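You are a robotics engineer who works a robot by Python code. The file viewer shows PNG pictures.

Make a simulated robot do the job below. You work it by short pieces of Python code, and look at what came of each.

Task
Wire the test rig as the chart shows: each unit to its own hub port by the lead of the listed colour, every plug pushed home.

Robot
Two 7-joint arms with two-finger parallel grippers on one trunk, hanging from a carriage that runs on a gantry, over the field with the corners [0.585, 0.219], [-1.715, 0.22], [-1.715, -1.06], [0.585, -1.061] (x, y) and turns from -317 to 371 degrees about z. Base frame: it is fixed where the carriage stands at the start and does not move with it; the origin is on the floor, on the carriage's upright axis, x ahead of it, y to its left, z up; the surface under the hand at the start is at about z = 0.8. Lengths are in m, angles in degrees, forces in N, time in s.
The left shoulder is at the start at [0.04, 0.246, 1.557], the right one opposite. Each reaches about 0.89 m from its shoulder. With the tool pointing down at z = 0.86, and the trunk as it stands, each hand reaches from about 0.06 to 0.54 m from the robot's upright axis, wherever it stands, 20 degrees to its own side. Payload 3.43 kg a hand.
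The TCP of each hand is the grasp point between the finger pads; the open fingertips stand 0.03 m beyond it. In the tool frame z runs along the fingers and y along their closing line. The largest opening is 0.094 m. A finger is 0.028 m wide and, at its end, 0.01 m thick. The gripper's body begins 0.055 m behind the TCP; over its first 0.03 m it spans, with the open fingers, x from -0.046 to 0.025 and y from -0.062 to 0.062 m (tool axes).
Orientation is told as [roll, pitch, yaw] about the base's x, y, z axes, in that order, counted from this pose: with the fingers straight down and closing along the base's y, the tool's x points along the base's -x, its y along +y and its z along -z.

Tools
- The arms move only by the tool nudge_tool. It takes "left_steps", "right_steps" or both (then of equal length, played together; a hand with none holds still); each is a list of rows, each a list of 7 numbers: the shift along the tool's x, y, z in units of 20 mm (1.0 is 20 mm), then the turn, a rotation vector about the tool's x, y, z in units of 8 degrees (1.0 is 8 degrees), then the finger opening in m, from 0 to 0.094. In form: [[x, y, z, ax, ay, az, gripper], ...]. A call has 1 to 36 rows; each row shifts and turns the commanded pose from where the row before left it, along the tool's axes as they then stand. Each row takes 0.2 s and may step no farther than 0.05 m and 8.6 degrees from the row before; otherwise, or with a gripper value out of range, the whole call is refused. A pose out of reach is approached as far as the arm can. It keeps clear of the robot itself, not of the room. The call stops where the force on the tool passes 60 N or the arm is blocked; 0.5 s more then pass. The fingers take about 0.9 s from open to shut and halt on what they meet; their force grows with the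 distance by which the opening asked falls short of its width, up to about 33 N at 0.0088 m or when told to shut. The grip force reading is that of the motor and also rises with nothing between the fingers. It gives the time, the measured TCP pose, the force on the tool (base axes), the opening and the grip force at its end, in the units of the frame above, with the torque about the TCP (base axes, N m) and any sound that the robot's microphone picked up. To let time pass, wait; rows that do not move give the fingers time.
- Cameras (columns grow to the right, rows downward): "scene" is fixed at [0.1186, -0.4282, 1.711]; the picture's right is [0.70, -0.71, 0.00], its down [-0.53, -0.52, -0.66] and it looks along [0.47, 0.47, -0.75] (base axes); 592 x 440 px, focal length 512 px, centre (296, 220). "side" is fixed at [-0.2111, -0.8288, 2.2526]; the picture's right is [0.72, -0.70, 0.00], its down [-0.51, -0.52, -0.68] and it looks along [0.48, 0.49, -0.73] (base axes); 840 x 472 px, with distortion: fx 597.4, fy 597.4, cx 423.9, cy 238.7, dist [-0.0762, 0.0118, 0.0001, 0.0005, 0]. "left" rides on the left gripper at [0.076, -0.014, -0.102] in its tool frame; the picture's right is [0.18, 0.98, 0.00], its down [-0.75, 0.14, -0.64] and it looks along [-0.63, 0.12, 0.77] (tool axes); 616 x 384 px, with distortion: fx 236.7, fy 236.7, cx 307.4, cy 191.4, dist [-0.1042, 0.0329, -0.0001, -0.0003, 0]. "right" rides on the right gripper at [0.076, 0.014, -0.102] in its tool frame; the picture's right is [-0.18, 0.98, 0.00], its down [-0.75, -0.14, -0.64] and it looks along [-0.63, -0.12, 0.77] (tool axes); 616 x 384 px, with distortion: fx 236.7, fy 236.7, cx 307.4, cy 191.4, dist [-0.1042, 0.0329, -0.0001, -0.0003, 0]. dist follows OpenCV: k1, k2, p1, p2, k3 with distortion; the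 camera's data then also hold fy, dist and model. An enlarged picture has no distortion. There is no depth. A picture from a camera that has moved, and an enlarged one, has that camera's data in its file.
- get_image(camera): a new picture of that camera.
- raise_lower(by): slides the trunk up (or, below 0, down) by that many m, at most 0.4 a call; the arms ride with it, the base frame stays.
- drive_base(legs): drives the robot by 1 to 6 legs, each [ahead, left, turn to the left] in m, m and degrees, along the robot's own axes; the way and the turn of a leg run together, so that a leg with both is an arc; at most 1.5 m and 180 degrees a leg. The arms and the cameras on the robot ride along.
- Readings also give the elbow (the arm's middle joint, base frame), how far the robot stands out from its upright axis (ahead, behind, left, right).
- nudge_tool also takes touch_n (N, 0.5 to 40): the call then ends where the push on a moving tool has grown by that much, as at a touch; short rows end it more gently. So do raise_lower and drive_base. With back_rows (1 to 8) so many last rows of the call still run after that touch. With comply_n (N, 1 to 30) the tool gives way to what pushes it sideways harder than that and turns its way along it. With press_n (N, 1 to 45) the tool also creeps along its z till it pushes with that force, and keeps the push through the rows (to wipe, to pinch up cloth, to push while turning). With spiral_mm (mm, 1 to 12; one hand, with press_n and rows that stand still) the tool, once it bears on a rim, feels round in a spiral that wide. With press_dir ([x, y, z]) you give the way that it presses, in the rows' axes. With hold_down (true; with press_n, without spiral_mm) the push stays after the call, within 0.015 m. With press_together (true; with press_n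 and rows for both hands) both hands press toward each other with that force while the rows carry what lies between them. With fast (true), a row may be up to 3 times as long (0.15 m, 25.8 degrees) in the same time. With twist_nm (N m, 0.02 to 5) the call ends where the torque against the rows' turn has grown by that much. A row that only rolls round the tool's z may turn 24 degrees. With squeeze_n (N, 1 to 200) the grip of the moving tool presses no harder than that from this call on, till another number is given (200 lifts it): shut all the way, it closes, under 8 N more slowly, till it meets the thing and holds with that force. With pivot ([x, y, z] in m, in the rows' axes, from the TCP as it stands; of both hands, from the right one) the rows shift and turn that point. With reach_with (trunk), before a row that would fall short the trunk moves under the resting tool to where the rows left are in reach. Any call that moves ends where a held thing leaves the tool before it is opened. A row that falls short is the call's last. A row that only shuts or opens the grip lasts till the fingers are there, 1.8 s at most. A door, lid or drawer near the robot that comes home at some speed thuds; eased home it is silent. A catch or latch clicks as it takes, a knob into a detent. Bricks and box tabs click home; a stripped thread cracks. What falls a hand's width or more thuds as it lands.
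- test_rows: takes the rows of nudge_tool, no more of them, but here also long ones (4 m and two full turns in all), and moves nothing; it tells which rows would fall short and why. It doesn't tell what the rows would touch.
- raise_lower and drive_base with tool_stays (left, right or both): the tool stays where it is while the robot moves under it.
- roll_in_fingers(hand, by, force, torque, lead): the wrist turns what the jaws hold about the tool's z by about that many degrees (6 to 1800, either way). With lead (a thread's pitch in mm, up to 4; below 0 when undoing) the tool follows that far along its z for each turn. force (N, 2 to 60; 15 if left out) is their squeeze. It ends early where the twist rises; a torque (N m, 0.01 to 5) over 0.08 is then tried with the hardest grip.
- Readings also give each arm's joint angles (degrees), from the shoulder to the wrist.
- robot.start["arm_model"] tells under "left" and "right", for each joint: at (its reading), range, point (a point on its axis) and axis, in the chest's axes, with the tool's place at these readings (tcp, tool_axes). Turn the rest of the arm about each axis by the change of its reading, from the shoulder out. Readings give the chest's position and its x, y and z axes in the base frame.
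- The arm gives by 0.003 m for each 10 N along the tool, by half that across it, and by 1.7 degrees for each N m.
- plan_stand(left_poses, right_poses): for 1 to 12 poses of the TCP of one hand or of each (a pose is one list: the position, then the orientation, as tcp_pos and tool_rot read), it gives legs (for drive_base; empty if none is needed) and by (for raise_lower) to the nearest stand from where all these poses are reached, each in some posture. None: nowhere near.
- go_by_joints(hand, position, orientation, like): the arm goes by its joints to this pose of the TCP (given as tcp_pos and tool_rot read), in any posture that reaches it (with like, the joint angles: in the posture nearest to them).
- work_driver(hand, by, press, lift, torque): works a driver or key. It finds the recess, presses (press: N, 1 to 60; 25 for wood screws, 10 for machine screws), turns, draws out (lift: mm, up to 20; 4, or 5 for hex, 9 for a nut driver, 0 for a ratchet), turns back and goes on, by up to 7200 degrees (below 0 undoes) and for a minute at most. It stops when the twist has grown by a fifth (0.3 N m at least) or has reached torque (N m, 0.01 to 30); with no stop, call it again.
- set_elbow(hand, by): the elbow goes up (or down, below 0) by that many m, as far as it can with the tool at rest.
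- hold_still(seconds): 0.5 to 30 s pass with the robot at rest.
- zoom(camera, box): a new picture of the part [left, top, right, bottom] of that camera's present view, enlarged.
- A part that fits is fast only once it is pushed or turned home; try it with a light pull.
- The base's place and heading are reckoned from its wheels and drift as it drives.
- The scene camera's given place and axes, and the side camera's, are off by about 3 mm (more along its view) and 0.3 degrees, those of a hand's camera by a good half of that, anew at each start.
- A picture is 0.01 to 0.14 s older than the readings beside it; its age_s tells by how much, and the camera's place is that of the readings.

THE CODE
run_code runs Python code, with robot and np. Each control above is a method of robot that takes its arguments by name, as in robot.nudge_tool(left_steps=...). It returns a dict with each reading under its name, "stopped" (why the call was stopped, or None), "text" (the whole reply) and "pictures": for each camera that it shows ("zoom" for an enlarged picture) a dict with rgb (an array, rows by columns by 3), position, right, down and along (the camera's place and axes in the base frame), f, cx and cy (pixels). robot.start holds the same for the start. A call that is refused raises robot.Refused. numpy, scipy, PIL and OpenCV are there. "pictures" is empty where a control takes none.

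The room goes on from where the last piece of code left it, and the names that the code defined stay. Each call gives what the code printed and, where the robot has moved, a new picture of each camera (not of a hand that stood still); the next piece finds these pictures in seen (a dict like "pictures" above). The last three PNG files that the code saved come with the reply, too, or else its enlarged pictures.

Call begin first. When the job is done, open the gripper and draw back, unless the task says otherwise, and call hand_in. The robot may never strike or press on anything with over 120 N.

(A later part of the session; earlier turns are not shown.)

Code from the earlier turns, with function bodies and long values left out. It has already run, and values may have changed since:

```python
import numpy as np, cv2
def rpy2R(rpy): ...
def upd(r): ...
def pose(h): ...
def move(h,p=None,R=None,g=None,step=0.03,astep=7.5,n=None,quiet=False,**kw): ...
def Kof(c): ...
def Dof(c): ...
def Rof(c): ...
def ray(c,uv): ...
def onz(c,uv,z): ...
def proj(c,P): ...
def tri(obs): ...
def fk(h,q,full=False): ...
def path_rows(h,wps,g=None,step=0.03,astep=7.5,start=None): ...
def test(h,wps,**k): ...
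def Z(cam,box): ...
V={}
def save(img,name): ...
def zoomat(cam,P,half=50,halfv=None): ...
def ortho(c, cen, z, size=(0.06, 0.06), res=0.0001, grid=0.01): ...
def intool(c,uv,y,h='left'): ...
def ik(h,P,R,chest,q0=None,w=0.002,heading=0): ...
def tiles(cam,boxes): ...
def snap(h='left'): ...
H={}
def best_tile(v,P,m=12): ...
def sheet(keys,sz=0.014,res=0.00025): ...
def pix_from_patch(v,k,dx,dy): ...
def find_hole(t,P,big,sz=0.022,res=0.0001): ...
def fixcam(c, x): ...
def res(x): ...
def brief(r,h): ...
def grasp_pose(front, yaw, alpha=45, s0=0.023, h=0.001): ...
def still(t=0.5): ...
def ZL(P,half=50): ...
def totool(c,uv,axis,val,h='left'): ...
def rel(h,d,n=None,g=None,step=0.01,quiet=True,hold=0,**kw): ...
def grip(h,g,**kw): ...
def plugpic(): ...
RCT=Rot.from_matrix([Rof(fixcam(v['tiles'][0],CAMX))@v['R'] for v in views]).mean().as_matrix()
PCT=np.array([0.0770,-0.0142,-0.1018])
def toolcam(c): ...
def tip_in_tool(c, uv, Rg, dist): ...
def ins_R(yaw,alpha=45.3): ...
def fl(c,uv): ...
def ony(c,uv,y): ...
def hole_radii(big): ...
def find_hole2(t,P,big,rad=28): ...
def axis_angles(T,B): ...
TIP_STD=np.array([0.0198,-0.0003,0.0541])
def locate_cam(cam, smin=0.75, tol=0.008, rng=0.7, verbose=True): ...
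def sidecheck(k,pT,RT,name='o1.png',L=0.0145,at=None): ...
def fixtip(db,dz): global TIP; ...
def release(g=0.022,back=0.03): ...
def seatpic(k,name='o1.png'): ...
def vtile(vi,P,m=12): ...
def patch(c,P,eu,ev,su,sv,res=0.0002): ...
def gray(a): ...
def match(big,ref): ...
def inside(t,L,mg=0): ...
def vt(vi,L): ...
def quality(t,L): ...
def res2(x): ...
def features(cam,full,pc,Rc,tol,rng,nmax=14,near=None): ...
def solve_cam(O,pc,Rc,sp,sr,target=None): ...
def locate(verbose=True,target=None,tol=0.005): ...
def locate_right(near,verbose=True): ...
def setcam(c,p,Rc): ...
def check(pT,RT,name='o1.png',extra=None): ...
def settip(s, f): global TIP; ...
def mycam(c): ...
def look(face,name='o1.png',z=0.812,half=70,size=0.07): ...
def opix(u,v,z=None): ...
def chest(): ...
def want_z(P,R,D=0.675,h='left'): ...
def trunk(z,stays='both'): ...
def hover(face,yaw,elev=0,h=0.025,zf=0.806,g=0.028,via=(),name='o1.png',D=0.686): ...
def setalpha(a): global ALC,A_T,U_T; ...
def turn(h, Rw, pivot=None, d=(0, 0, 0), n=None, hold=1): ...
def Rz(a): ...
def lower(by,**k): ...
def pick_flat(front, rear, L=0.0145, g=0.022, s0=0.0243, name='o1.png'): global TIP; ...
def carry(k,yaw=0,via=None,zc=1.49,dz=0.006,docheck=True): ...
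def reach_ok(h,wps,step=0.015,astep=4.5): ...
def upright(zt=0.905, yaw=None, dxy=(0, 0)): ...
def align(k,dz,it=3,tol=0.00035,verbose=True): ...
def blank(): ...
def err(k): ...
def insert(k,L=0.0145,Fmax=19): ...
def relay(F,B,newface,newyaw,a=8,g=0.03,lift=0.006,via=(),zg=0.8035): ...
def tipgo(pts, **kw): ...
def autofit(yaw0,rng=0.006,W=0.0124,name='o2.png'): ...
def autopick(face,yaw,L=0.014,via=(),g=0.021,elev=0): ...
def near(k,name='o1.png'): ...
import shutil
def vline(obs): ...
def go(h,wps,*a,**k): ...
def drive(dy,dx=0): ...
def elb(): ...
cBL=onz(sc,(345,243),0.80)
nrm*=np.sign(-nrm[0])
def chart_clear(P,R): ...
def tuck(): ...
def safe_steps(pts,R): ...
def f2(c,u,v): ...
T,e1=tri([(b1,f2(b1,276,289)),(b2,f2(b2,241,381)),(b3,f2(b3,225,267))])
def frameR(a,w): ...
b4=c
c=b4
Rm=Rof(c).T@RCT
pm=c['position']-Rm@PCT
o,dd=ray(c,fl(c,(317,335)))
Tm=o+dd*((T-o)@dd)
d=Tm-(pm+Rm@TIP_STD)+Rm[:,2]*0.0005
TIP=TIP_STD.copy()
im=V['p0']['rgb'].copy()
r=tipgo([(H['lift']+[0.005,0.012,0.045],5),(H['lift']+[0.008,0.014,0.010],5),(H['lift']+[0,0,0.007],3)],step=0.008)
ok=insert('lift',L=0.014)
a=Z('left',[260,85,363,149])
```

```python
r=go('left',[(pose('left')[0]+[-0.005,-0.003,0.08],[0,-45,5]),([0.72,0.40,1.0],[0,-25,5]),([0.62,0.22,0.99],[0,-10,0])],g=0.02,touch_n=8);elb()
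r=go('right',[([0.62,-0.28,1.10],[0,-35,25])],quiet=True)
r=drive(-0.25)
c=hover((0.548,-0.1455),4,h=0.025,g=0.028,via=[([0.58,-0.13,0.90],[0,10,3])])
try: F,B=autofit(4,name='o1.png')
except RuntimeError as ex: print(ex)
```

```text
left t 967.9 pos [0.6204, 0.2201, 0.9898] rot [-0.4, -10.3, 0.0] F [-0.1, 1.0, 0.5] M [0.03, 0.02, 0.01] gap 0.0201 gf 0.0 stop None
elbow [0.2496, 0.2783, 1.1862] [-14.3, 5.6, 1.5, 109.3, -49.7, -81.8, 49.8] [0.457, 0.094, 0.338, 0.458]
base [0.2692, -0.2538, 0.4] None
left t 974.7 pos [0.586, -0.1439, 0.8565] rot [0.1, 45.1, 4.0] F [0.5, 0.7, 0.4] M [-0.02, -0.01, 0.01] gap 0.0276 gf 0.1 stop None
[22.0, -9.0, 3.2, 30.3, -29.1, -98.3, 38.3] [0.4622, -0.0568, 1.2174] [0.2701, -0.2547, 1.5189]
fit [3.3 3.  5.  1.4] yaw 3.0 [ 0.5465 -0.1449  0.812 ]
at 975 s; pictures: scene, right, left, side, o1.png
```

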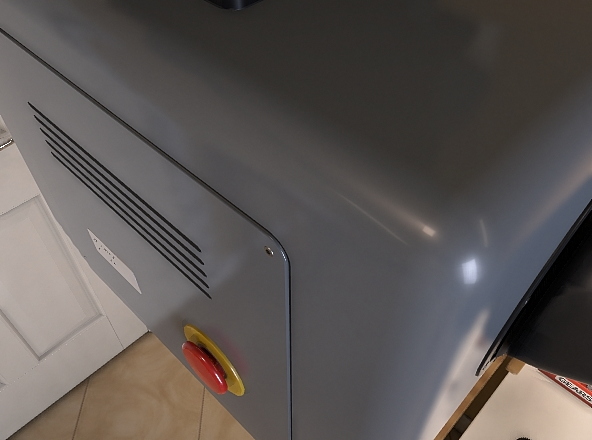

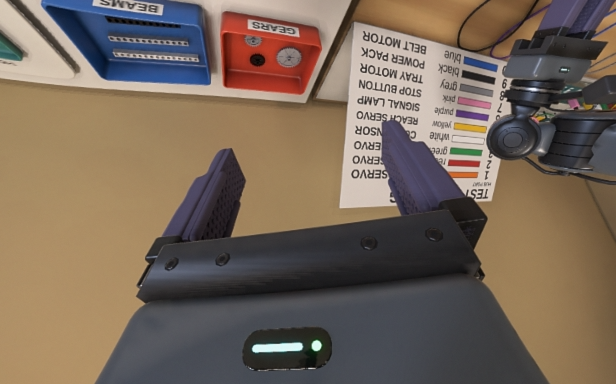

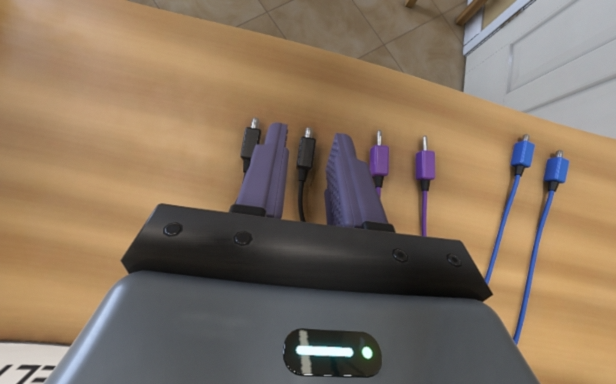

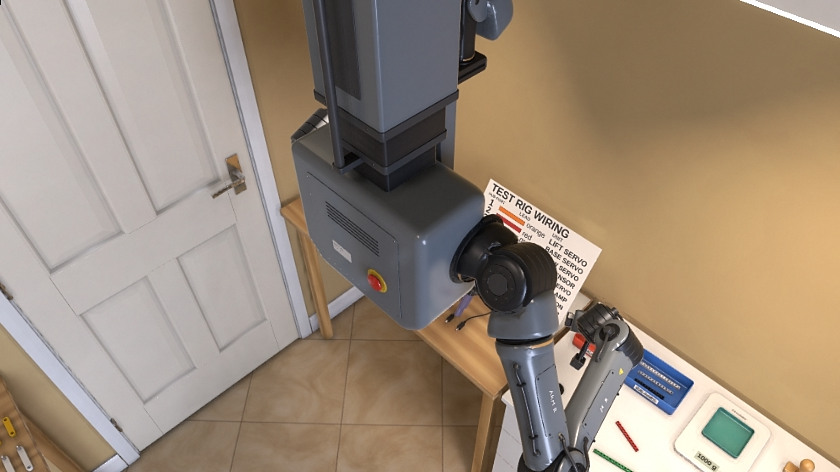

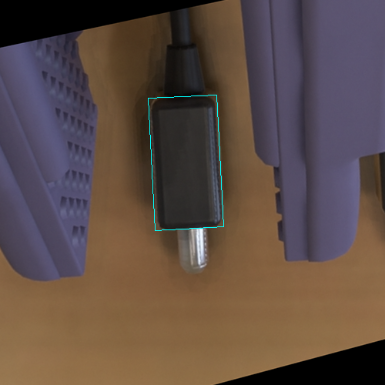

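```python
r=pick_flat(F,B,g=0.021,L=0.010)
assert 0.009<r['left_finger_gap']<0.0135
lower(0.04)
upright(0.95,0,(0.02,0.02))
Ri=rpy2R([0,ALC-90,0])
trunk(1.61,'right')
r=go('left',[([0.61,-0.10,1.10],Ri),([0.60,-0.02,1.19],Ri)],step=0.012,touch_n=5);tuck();still(1)
d=zoomat('right',[0.64,-0.04,0.92],110);save(np.hstack([V['p0im'],d['rgb'][::-1,::-1]]),'o1.png')
```

```text
len 24.0 yaw 3.0
touch True corner [ 0.5718 -0.1429  0.803 ] [0.6, -0.3, 0.6]
left t 981.0 pos [0.5849, -0.143, 0.8326] rot [-0.6, 45.5, 3.6] F [0.4, 0.4, 0.0] M [-0.05, 0.02, 0.01] gap 0.0107 gf 32.8 stop None
alpha 45.5
left t 987.4 pos [0.6028, -0.1213, 0.9517] rot [0.3, -44.7, -0.3] F [-0.4, 0.1, 0.2] M [0.01, 0.0, -0.02] gap 0.0107 gf 33.0 stop None
trunk [0.2687, -0.2537, 1.6085] None
left t 998.3 pos [0.5999, -0.0199, 1.1921] rot [0.5, -44.5, -0.1] F [-0.3, -0.5, -0.3] M [-0.01, 0.04, -0.02] gap 0.0107 gf 32.8 stop None
tucked
elbow [0.1394, 0.1262, 1.347] [-37.7, 24.6, -17.4, 134.9, 21.1, -49.9, 9.6] [0.399, 0.206, 0.452, 0.49]
at 1002 s; pictures: scene, right, left, side, o1.png
```

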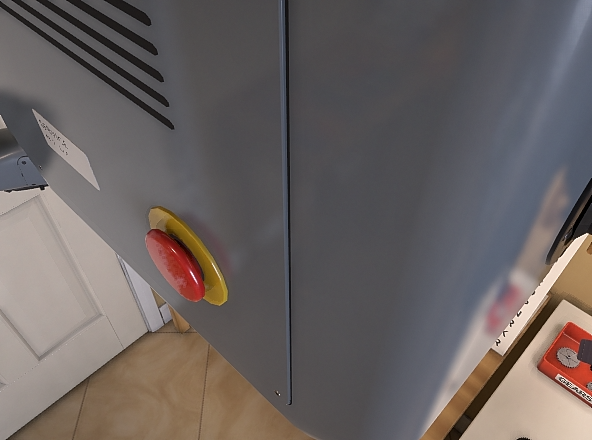

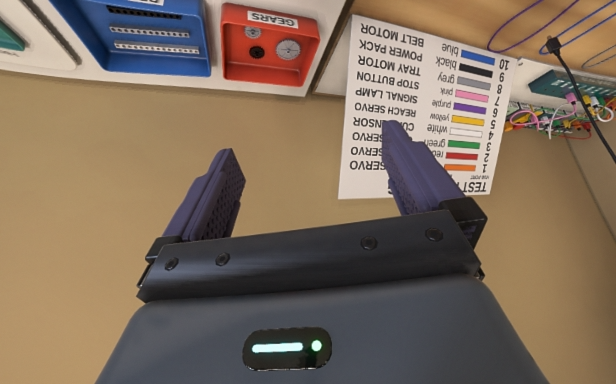

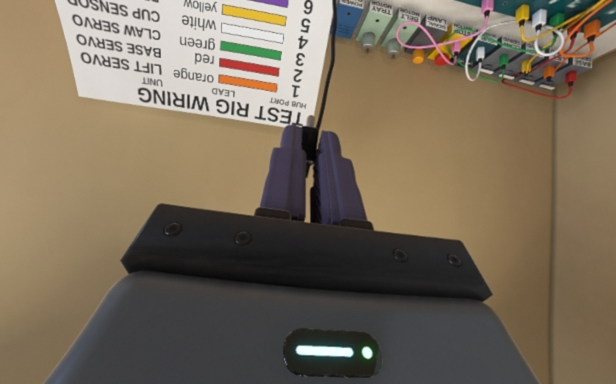

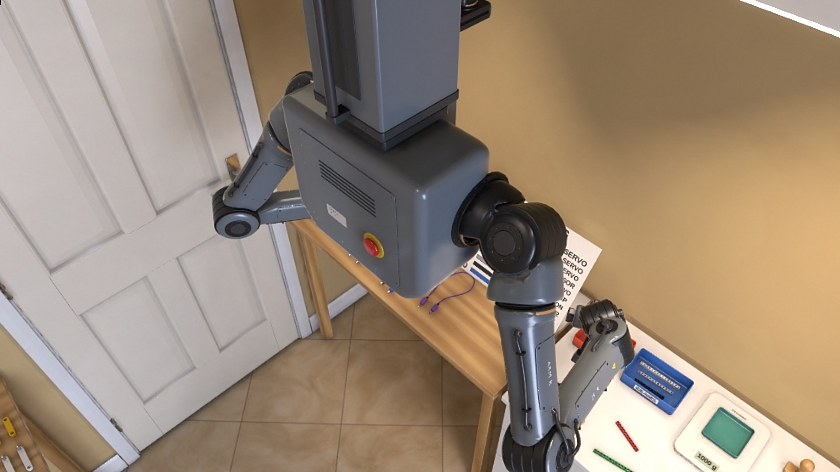

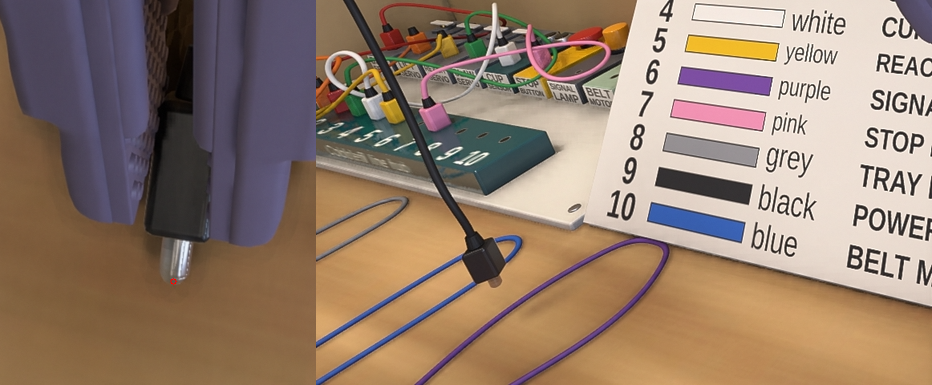

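```python
r=drive(0.165,-0.115)
p,R=pose('left');print(p)
safe_steps([[p[0]+0.01,0.147,1.165],[0.55,0.15,1.12],[0.61,0.155,1.07],[0.66,0.16,1.01],[0.69,0.17,0.97]],Ri)
r=upd(robot.drive_base(legs=[[float(0.268-chest()[0]),0,0]],tool_stays='left'));print(r['robot x, y, heading'],r['stopped']);elb()
trunk(1.52)
r=go('right',[([0.60,-0.17,1.06],[0,-48,58])]);print(r['right_joint angles']);still()
pT,RT,ks=locate(tol=0.009)
r=tipgo([(H[9]+[0,0,0.04],0),(H[9]+[0,0,0.008],0)],step=0.01);elb()
pT,RT=align(9,0.005,it=1,tol=0.0007);check(pT,RT,extra=zoomat('right',[0.68,0.15,0.84],100)['rgb'][::-1,::-1])
```

```text
base [0.1541, -0.0937, 0.3] None
[0.4836 0.1431 1.1902]
elbow [0.2415, 0.2185, 1.2793] [3.8, 12.2, -17.5, 65.7, 2.5, -23.6, 19.8] [0.57, 0.146, 0.377, 0.49]
[0.2671, -0.0868, 0.5] None
elbow [0.2523, 0.2455, 1.2852] [-14.6, 16.9, -18.6, 83.9, 8.2, -23.5, 20.3] [0.454, 0.146, 0.407, 0.49]
trunk [0.2665, -0.0886, 1.5185] None
right t 1021.5 pos [0.5988, -0.1679, 1.0583] rot [0.0, -47.9, 58.2] F [0.0, -0.1, -0.1] M [0.03, 0.01, 0.01] gap 0.0938 gf 0.1 stop None
[-19.6, 23.4, -14.4, 118.9, -46.4, -33.7, 18.2]
  marks ['n9', 'n10', 9, 'n8', 8, 'n7', 'n6', 6, 'n5', 'n4'] res 0.5 shift [-1.6 -0.8  1. ]
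left t 1026.4 pos [0.732, 0.1814, 0.8887] rot [0.2, -44.3, 0.0] F [-0.1, -0.4, -0.6] M [0.0, 0.04, 0.02] gap 0.0107 gf 32.7 stop None
elbow [0.2844, 0.245, 1.1929] [-8.5, 16.4, -17.0, 79.5, 4.4, -24.8, 21.0] [0.499, 0.108, 0.404, 0.448]
  err [-0.05 -0.93  2.54] 10
  err [0.58 0.01 0.04] 10
  right marks 13 res 0.7 [-4.8 -3.1  0.5]
at 1028 s; pictures: scene, right, left, side, o1.png
```

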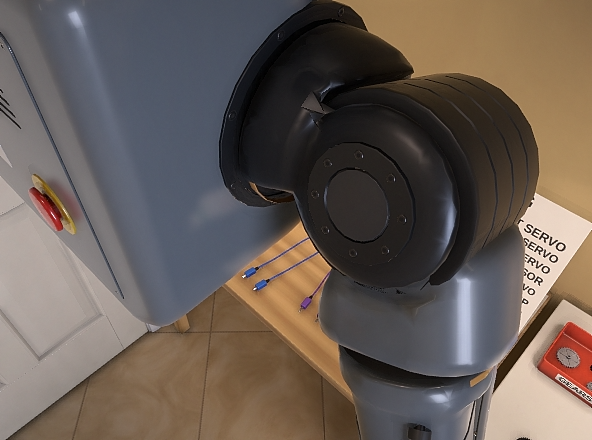

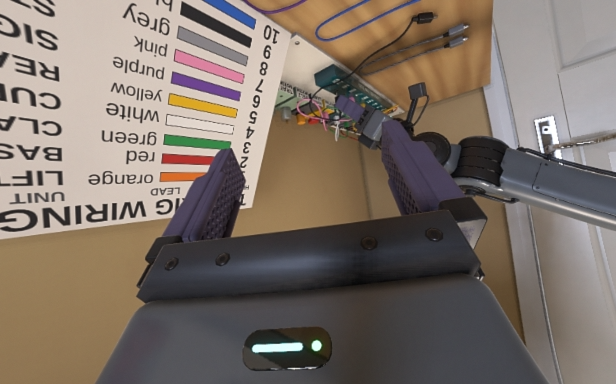

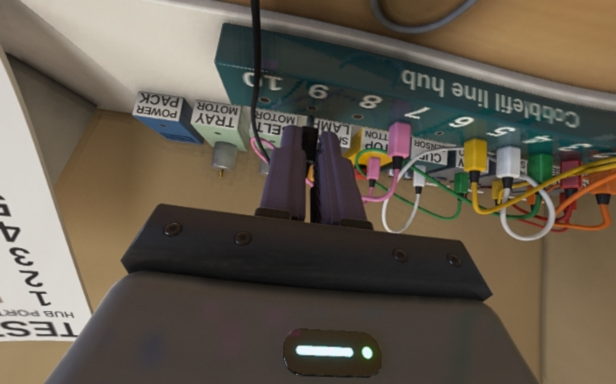

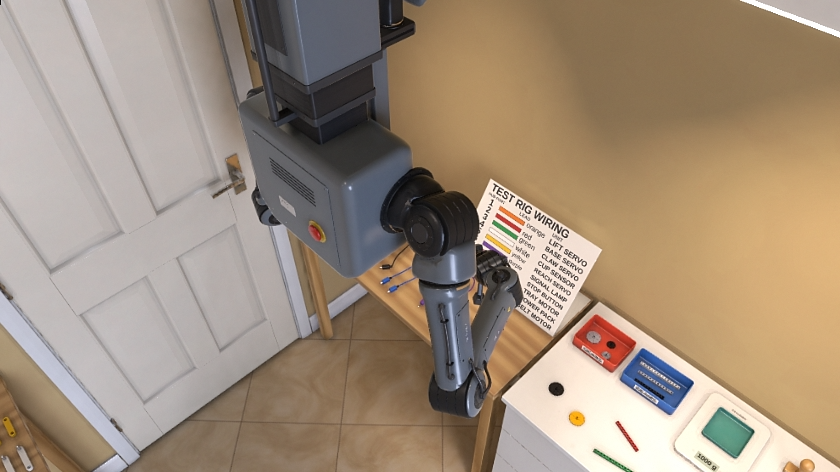

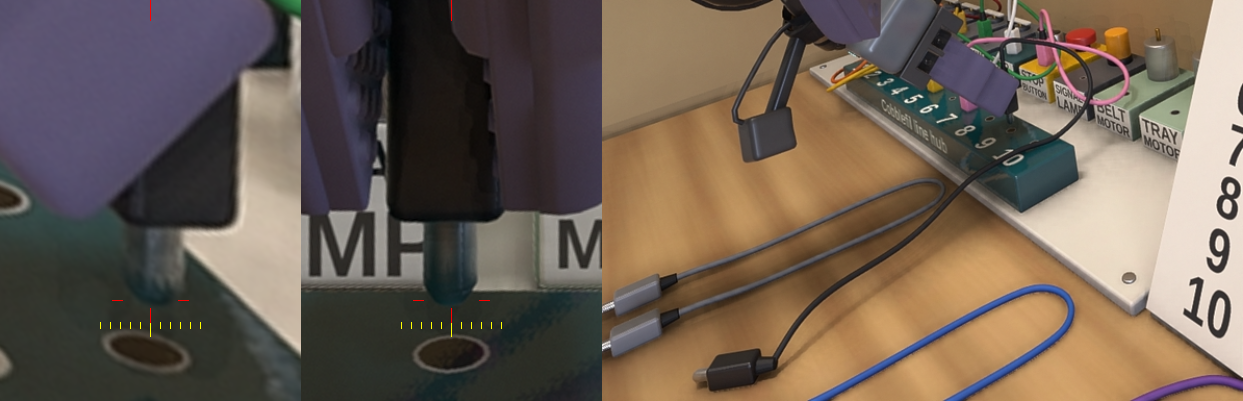

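```python
settip((155,301),(451,301))
ok=insert(9,L=0.010);print(ok)
a=Z('left',[260,85,363,149]);save(a['rgb'][::-1,::-1],'o3.png')
if ok:
    release(0.02);seatpic(9)
    r=go('left',[(pose('left')[0]+[-0.02,0,0.06],[0,-42,0]),([0.62,0.17,0.97],[0,-15,0]),([0.56,0.15,0.92],[0,0,-5])],g=0.02,touch_n=8);grip('left',0.07);still();elb()
    c=look((0.55,0.15),name='o2.png',half=90,size=0.10)
else: near(9)
```

```text
tip change [ 0.5  0.1 -0.2] miss 0.19 TIP [ 0.0163 -0.0001  0.0516]
[[-0.3, 0.1, 3.8], [0.4, -0.7, 2.7, 0.5], [0.2, 1.0, 0.9, 0.1], [0.2, -0.4, 0.9, 0.4], [-0.1, 0.1, -0.6, -0.7], [-0.1, 0.1, -1.9, 2.2], [-0.1, 0.1, -3.0, 3.6]]
5.4mm/9N 8.9mm/7N 9.9mm/12N 9.9mm/17N 9.9mm/18N 10.1mm/26N end [  0.7   0.  -10.1] [-6.5, 0.4, 25.8] []
True
left t 1063.8 pos [0.5587, 0.1518, 0.9191] rot [0.2, 0.2, -5.1] F [0.3, -0.7, 0.5] M [-0.01, 0.01, 0.0] gap 0.0197 gf 0.0 stop None
left t 1065.0 pos [0.5588, 0.1517, 0.9192] rot [0.1, 0.2, -5.2] F [-0.6, 0.5, 0.7] M [0.01, 0.03, 0.02] gap 0.0704 gf 0.0 stop None
elbow [0.2188, 0.1851, 1.1915] [-19.8, 5.0, 1.6, 102.1, -35.3, -81.0, 29.4] [0.397, 0.108, 0.338, 0.448]
at 1066 s; pictures: scene, left, side, o3.png, o1.png, o2.png
```

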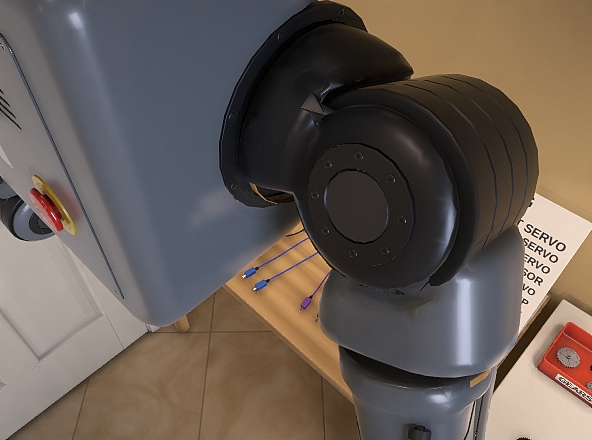

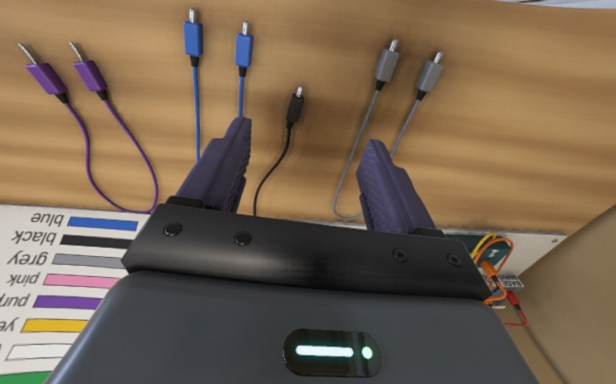

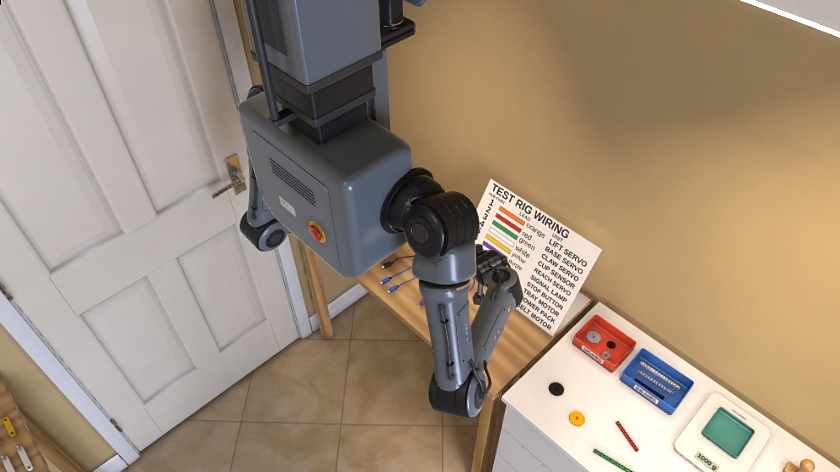

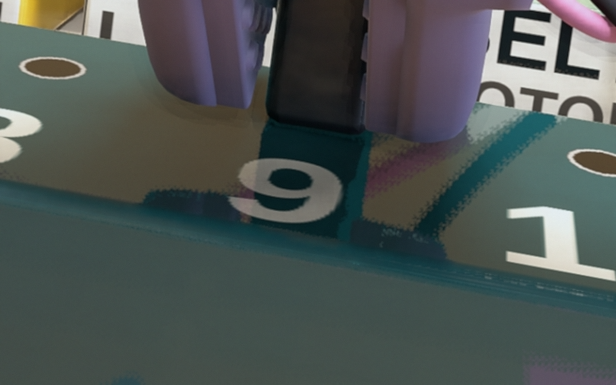

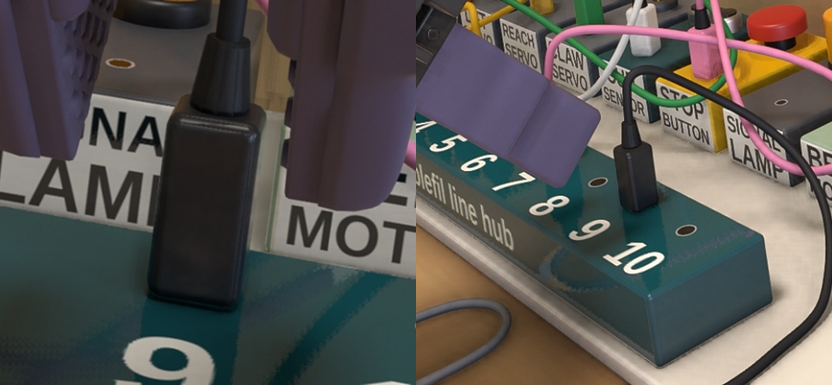

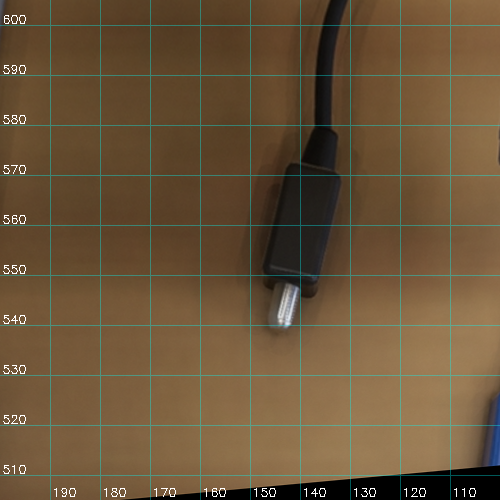

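```python
autopick((0.5505,0.142),-12,L=0.010,via=[([0.575,0.14,0.885],[0,15,-10])])
shutil.copy('o1.png','o2.png')
upright(0.94,-5,(0.04,-0.01))
trunk(1.52)
r=tipgo([([0.72,0.115,0.91],-10),([0.78,0.09,0.885],-12)]);elb()
still();pT,RT,ks=locate();cE1=setcam(robot.get_image(camera='left')['pictures']['left'],pT+RT@PCT,RCT@RT.T)
check(pT,RT,extra=zoomat('right',[0.76,0.10,0.86],90)['rgb'][::-1,::-1])
```

```text
left t 1067.9 pos [0.5888, 0.1328, 0.8551] rot [-0.1, 45.3, -12.1] F [1.2, 0.1, -0.3] M [-0.01, 0.0, -0.01] gap 0.0282 gf 0.1 stop None
[19.0, -0.6, -3.4, 37.8, -26.9, -103.1, 19.5] [0.4426, 0.1515, 1.2084] [0.2651, -0.0897, 1.5195]
fit [5.  1.4 5.  2.4] yaw -14.0 [0.5518 0.143  0.812 ]
Traceback (most recent call last):
  File "code98", line 2, in <module>
    autopick((0.5505,0.142),-12,L=0.010,via=[([0.575,0.14,0.885],[0,15,-10])])
    ~~~~~~~~^^^^^^^^^^^^^^^^^^^^^^^^^^^^^^^^^^^^^^^^^^^^^^^^^^^^^^^^^^^^^^^^^^
  File "code60", line 28, in autopick
    F,B=autofit(yaw,name='o1.png');r=pick_flat(F,B,g=g,L=L)
        ~~~~~~~^^^^^^^^^^^^^^^^^^^
  File "code60", line 24, in autofit
    if min(parts[:3])<1.8: raise RuntimeError('weak fit')
                           ^^^^^^^^^^^^^^^^^^^^^^^^^^^^^^
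RuntimeError: weak fit
at 1068 s; pictures: scene, left, side, o1.png
```

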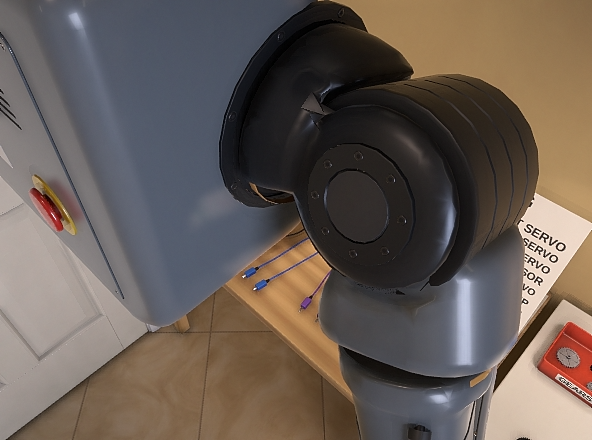

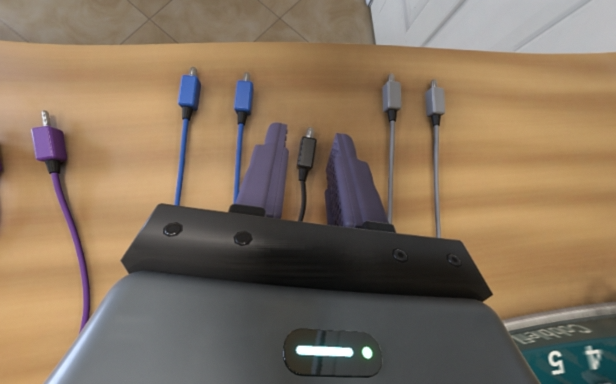

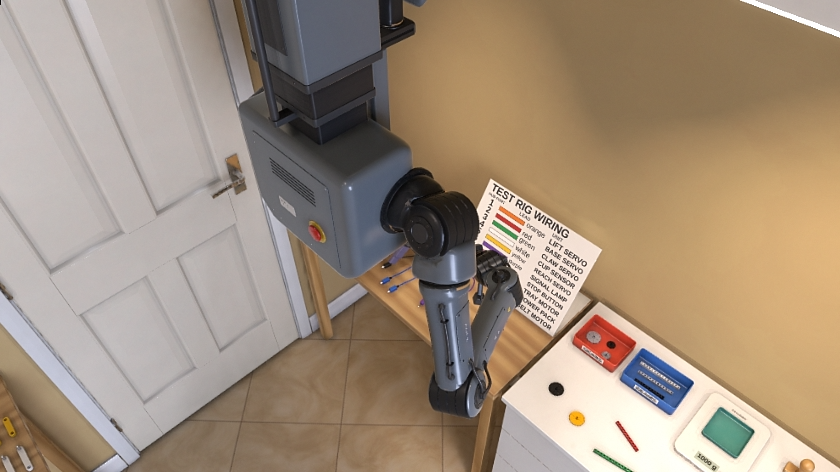

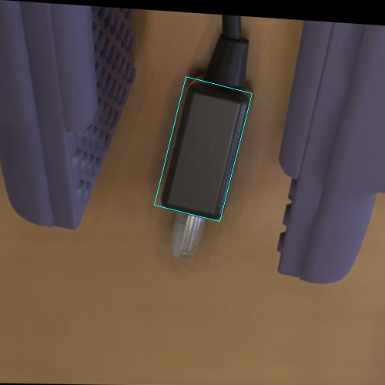

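```python
k_=500/385
r=pick_flat((189*k_,213*k_),(222*k_,85*k_),g=0.021,L=0.010)
assert 0.008<r['left_finger_gap']<0.0135
lower(0.04);shutil.copy('o1.png','o2.png')
upright(0.94,-5,(0.04,-0.01))
trunk(1.52)
r=tipgo([([0.72,0.115,0.91],-10),([0.78,0.09,0.885],-12)]);elb()
still();pT,RT,ks=locate();cE1=setcam(robot.get_image(camera='left')['pictures']['left'],pT+RT@PCT,RCT@RT.T)
check(pT,RT,extra=zoomat('right',[0.76,0.10,0.86],90)['rgb'][::-1,::-1])
```

```text
len 24.0 yaw -14.5
touch True corner [0.5749 0.1379 0.8022] [0.2, 0.4, 0.1]
left t 1074.4 pos [0.5892, 0.1335, 0.8324] rot [-0.2, 45.2, -14.2] F [1.0, -0.1, -0.1] M [0.02, 0.0, 0.0] gap 0.0108 gf 33.0 stop None
alpha 45.2
left t 1080.8 pos [0.6294, 0.1238, 0.9412] rot [0.1, -44.8, -5.0] F [0.2, -0.7, -0.6] M [0.0, 0.06, 0.02] gap 0.0108 gf 32.4 stop None
trunk [0.266, -0.0893, 1.5222] None
left t 1087.7 pos [0.7565, 0.0964, 0.9307] rot [0.0, -44.8, -11.8] F [0.6, 0.7, 0.4] M [0.03, -0.01, 0.0] gap 0.0108 gf 32.7 stop None
elbow [0.3178, 0.2588, 1.1961] [-2.7, 20.0, -28.4, 84.9, 0.9, -30.6, 23.8] [0.525, 0.107, 0.427, 0.451]
  marks ['Ltray', 10, 'tray', 'Lpower', 'power', 'Lbelt', 'belt', 8, 'lamp'] res 1.1 shift [-1.2 -1.1  1.4]
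  right marks 14 res 1.0 [-4.  -2.2  0. ]
at 1088 s; pictures: scene, right, left, side, o2.png, o1.png
```

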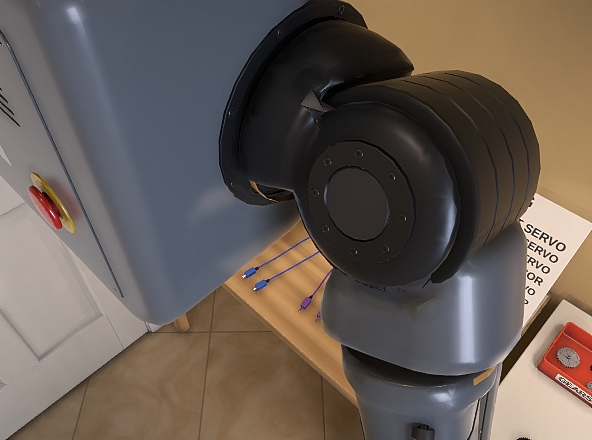

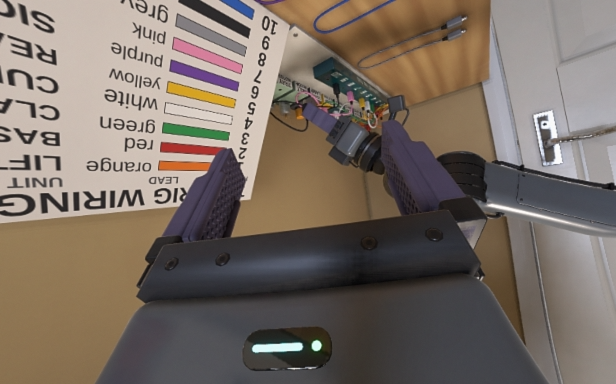

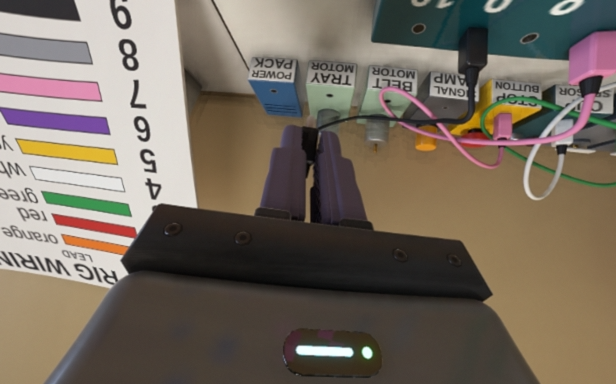

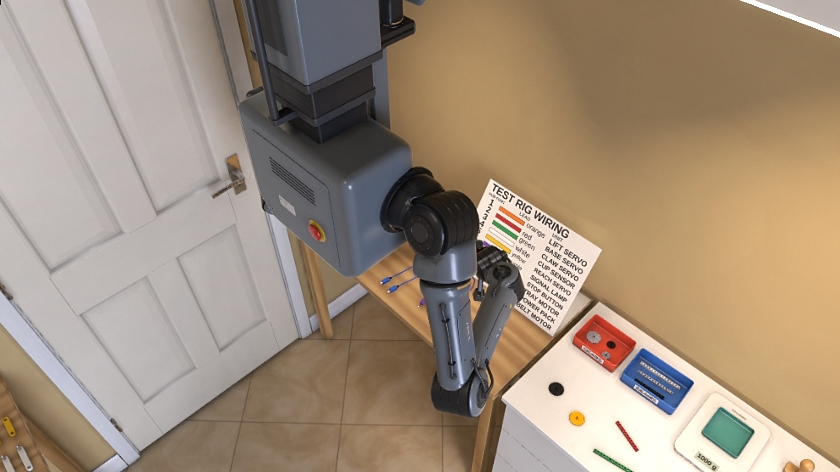

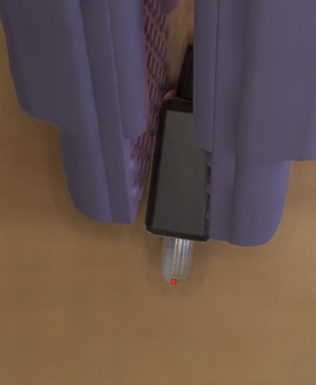

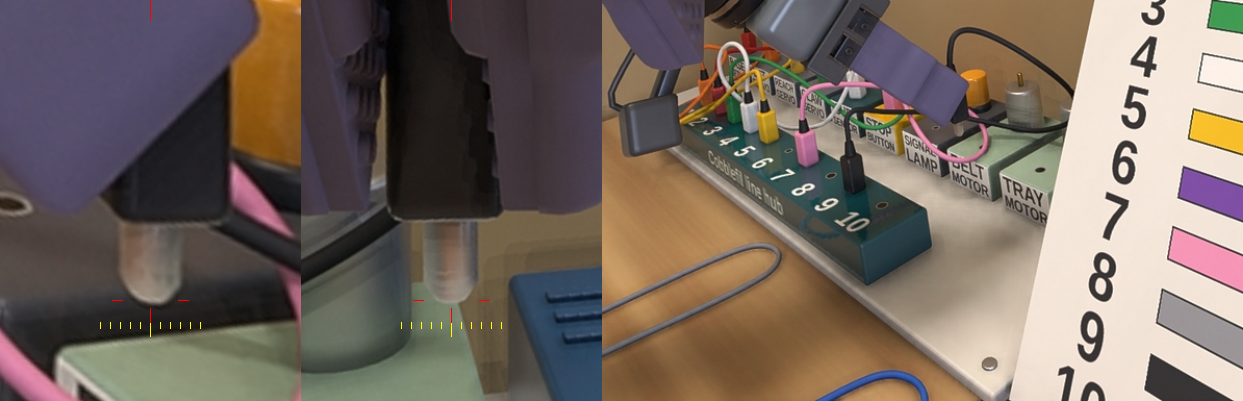

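```python
settip((151,299),(451,299))
E=[]
for uv in [(176,2),(186,100),(196,203)]:
    o,d=ray(cE1,uv);E.append(o+d*((cBL-o)@nrm)/(d@nrm))
print(np.array(E));ye=max(e_[1] for e_ in E)
Rt=rpy2R([0,ALC-90,-24]);Pt=H['power']+[0,0,-0.010]-Rt@TIP
for n,v in [('finger',[-0.014,-0.03,0.0]),('rail',[-0.025,-0.062,-0.055]),('rail low',[0.025,-0.062,-0.055]),('block',[-0.046,-0.03,-0.06]),('cam',[0.1,-0.04,-0.1])]:
    Q=Pt+Rt@np.array(v);print(n,Q,'side',round(Q[1]-ye,3),'front',round((Q-cBL)@nrm,3))
if ye<0.012:
    r=tipgo([([0.83,0.055,0.885],-24),(H['power']+[0,0,0.035],-24),(H['power']+[0,0,0.008],-24)],step=0.008,touch_n=4);elb()
    pT,RT=align('power',0.005,it=1,tol=0.0007)
    save(Z('left',[150,0,470,200])['rgb'][::-1,::-1],'o1.png')
else: blank()
```

```text
tip change [ 0.1 -0.   0.1] miss 0.04 TIP [ 0.0165 -0.0002  0.0509]
[[ 0.7475 -0.0022  0.8286]
 [ 0.787  -0.0088  0.876 ]
 [ 0.8517 -0.0223  0.9533]]
finger [0.82   0.0199 0.8804] side 0.022 front -0.023
rail [0.7787 0.0032 0.9272] side 0.005 front 0.039
rail low [0.7463 0.0176 0.892 ] side 0.02 front 0.041
block [0.8021 0.0278 0.9456] side 0.03 front 0.033
cam [0.6777 0.0723 0.8711] side 0.075 front 0.08
left t 1093.2 pos [0.8245, 0.054, 0.8868] rot [0.5, -44.7, -24.4] F [0.1, -0.5, -0.2] M [0.03, 0.01, 0.02] gap 0.0108 gf 32.9 stop None
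elbow [0.4104, 0.2168, 1.2044] [13.6, 13.0, -31.7, 58.9, -10.0, -18.6, 19.1] [0.593, 0.107, 0.384, 0.452]
  err [-0.86 -0.05  3.27] 5
  err [-0.32 -0.73 -0.31] 5
at 1095 s; pictures: scene, left, side, o1.png
```

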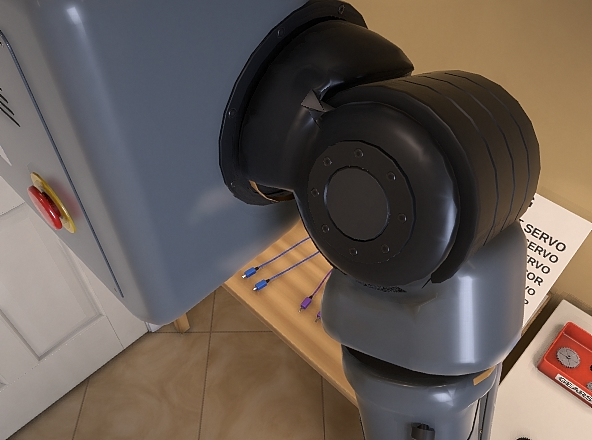

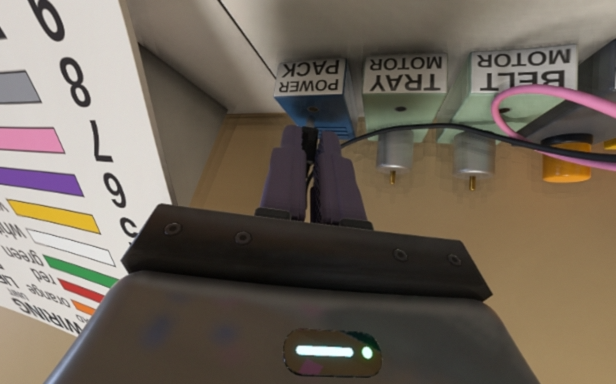

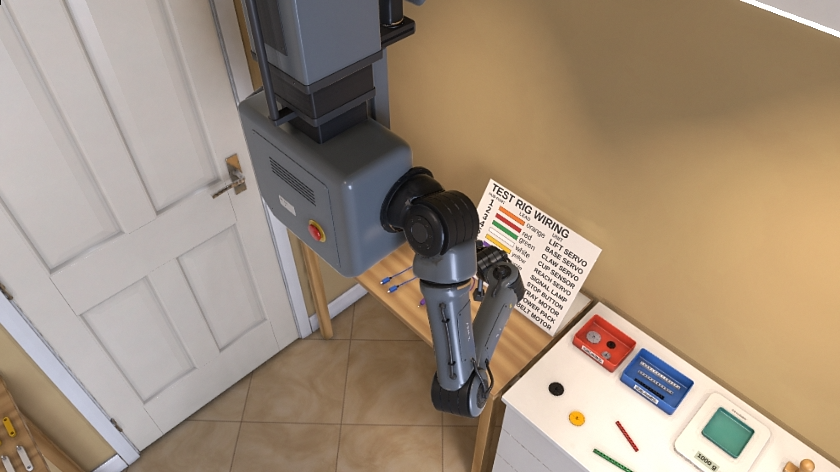

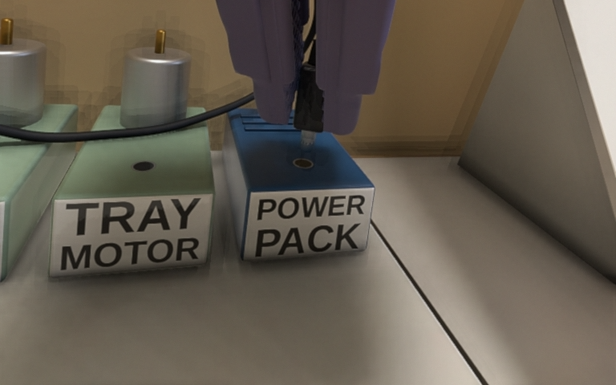

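```python
ok=insert('power',L=0.010);print(ok)
if ok:
    release(0.02);save(zoomat('left',H['power']+[0,0,0.012],50)['rgb'][::-1,::-1][:,100:-100],'o1.png')
    r=go('left',[(pose('left')[0]+[-0.015,0.01,0.06],[0,-45,-22]),([0.76,0.14,0.98],[0,-10,-5])],g=0.02,touch_n=8);grip('left',0.09);still()
    c=mycam(Z('left',[150,0,490,200]));save(c['rgb'][::-1,::-1],'o3.png')
else: save(Z('left',[230,50,390,150])['rgb'][::-1,::-1],'o1.png')
```

```text
[[0.6, -0.1, 4.5], [-0.2, -0.8, 3.4, -1.0], [-0.2, 0.7, 2.2, -0.7], [-0.8, -0.6, 0.6, 0.1], [0.2, -0.2, -0.5, -0.6], [0.2, -0.2, -2.4, 3.3], [-0.0, -0.1, -3.1, 3.6]]
5.2mm/7N 9.0mm/8N 9.9mm/12N 9.9mm/18N 10.1mm/18N 10.1mm/25N end [  0.7  -0.4 -10.1] [-7.1, 1.3, 24.8] []
True
left t 1126.5 pos [0.7628, 0.1395, 0.9811] rot [0.0, -10.1, -5.4] F [0.1, 0.1, 0.1] M [-0.01, 0.0, -0.02] gap 0.0195 gf 0.2 stop None
left t 1128.1 pos [0.7627, 0.1396, 0.9811] rot [0.0, -10.1, -5.4] F [-0.2, -0.2, 0.2] M [-0.01, 0.01, 0.0] gap 0.0896 gf 0.1 stop None
at 1129 s; pictures: scene, left, side, o1.png, o3.png
```

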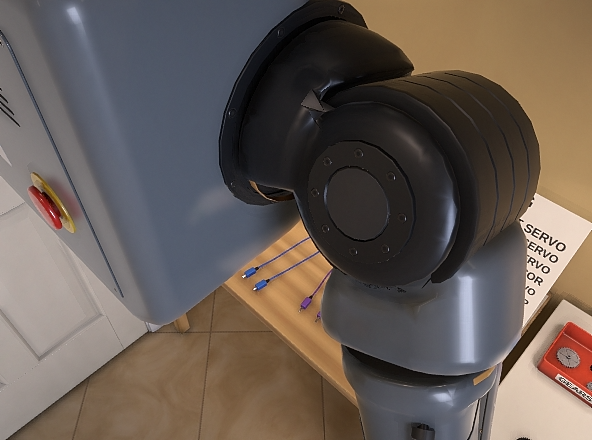

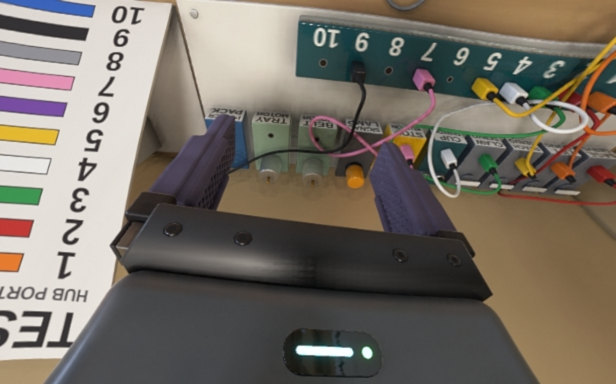

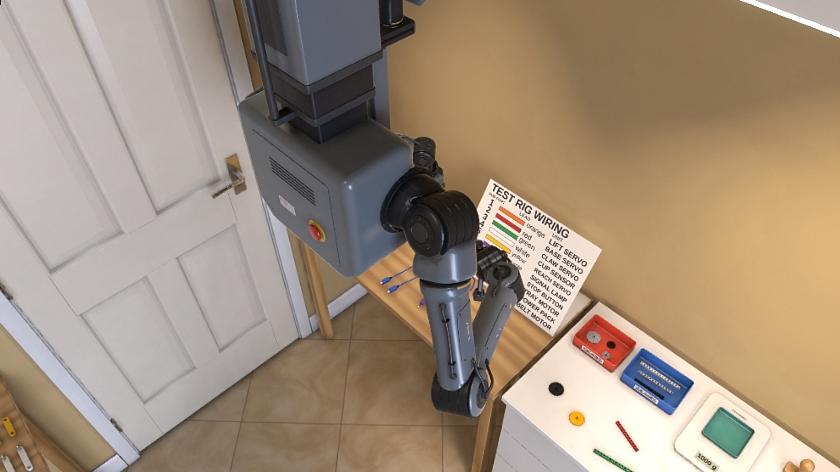

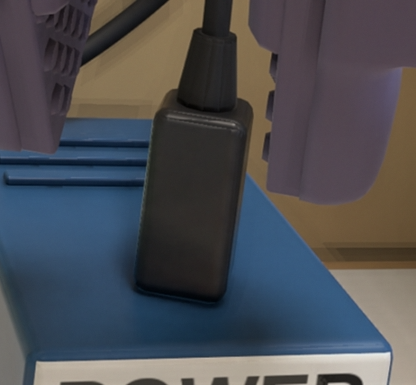

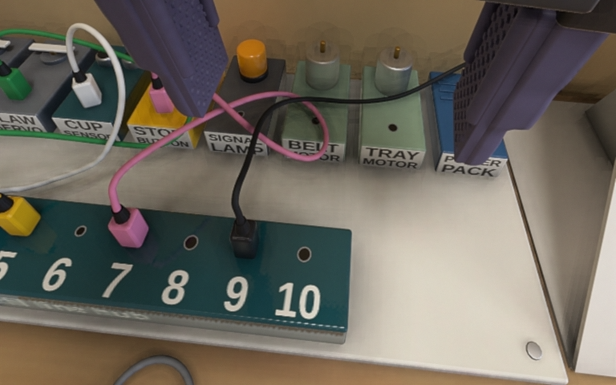

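```python
r=go('left',[([0.62,0.22,0.96],[0,-5,0])],g=0.03,quiet=True)
autopick((0.5095,0.2565),-4,L=0.010,via=[([0.545,0.25,0.89],[0,15,-4])])
shutil.copy('o1.png','o2.png')
upright(0.93,0,(0.04,-0.01))
trunk(1.52)
r=tipgo([([0.70,0.22,0.885],0),(H[8]+[0,0,0.045],0),(H[8]+[0,0,0.008],0)],step=0.01);elb()
pT,RT=align(8,0.005,it=1,tol=0.0007);check(pT,RT,extra=zoomat('right',[0.68,0.18,0.84],95)['rgb'][::-1,::-1])
```

```text
trunk [0.2666, -0.0892, 1.5537] None
left t 1134.4 pos [0.5477, 0.2528, 0.8545] rot [0.2, 45.2, -3.5] F [0.3, 0.2, -0.3] M [0.0, -0.01, -0.03] gap 0.0275 gf 0.2 stop None
[23.0, 11.0, 0.3, 20.9, -35.6, -88.4, 22.5] [0.4638, 0.2236, 1.2649] [0.266, -0.0903, 1.5555]
fit [5.  4.8 4.3 4.9] yaw -6.0 [0.5101 0.2566 0.812 ]
len 24.0 yaw -6.0
touch True corner [0.534  0.2553 0.8043] [0.4, 0.6, -0.2]
left t 1140.6 pos [0.5468, 0.2543, 0.8317] rot [0.3, 44.9, -6.2] F [-0.2, 0.5, 0.2] M [0.04, 0.0, -0.02] gap 0.0104 gf 32.9 stop None
alpha 44.9
left t 1147.5 pos [0.5868, 0.243, 0.9304] rot [0.0, -45.1, 0.0] F [-0.6, -0.3, -0.7] M [0.01, -0.03, 0.03] gap 0.0104 gf 32.4 stop None
trunk [0.2653, -0.0884, 1.5226] None
left t 1156.7 pos [0.7319, 0.2133, 0.8862] rot [-0.1, -45.0, 0.0] F [-0.6, 0.6, -0.3] M [-0.02, -0.03, -0.01] gap 0.0104 gf 33.0 stop None
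elbow [0.2841, 0.2569, 1.196] [-9.0, 18.3, -13.7, 77.9, 0.5, -21.8, 22.2] [0.498, 0.104, 0.414, 0.455]
  err [-1.03 -0.18  2.12] 10
  err [-0.29  0.44  0.13] 10
  right marks 11 res 0.6 [-3.8 -2.1  1.2]
at 1158 s; pictures: scene, right, left, side, o2.png, o1.png
```

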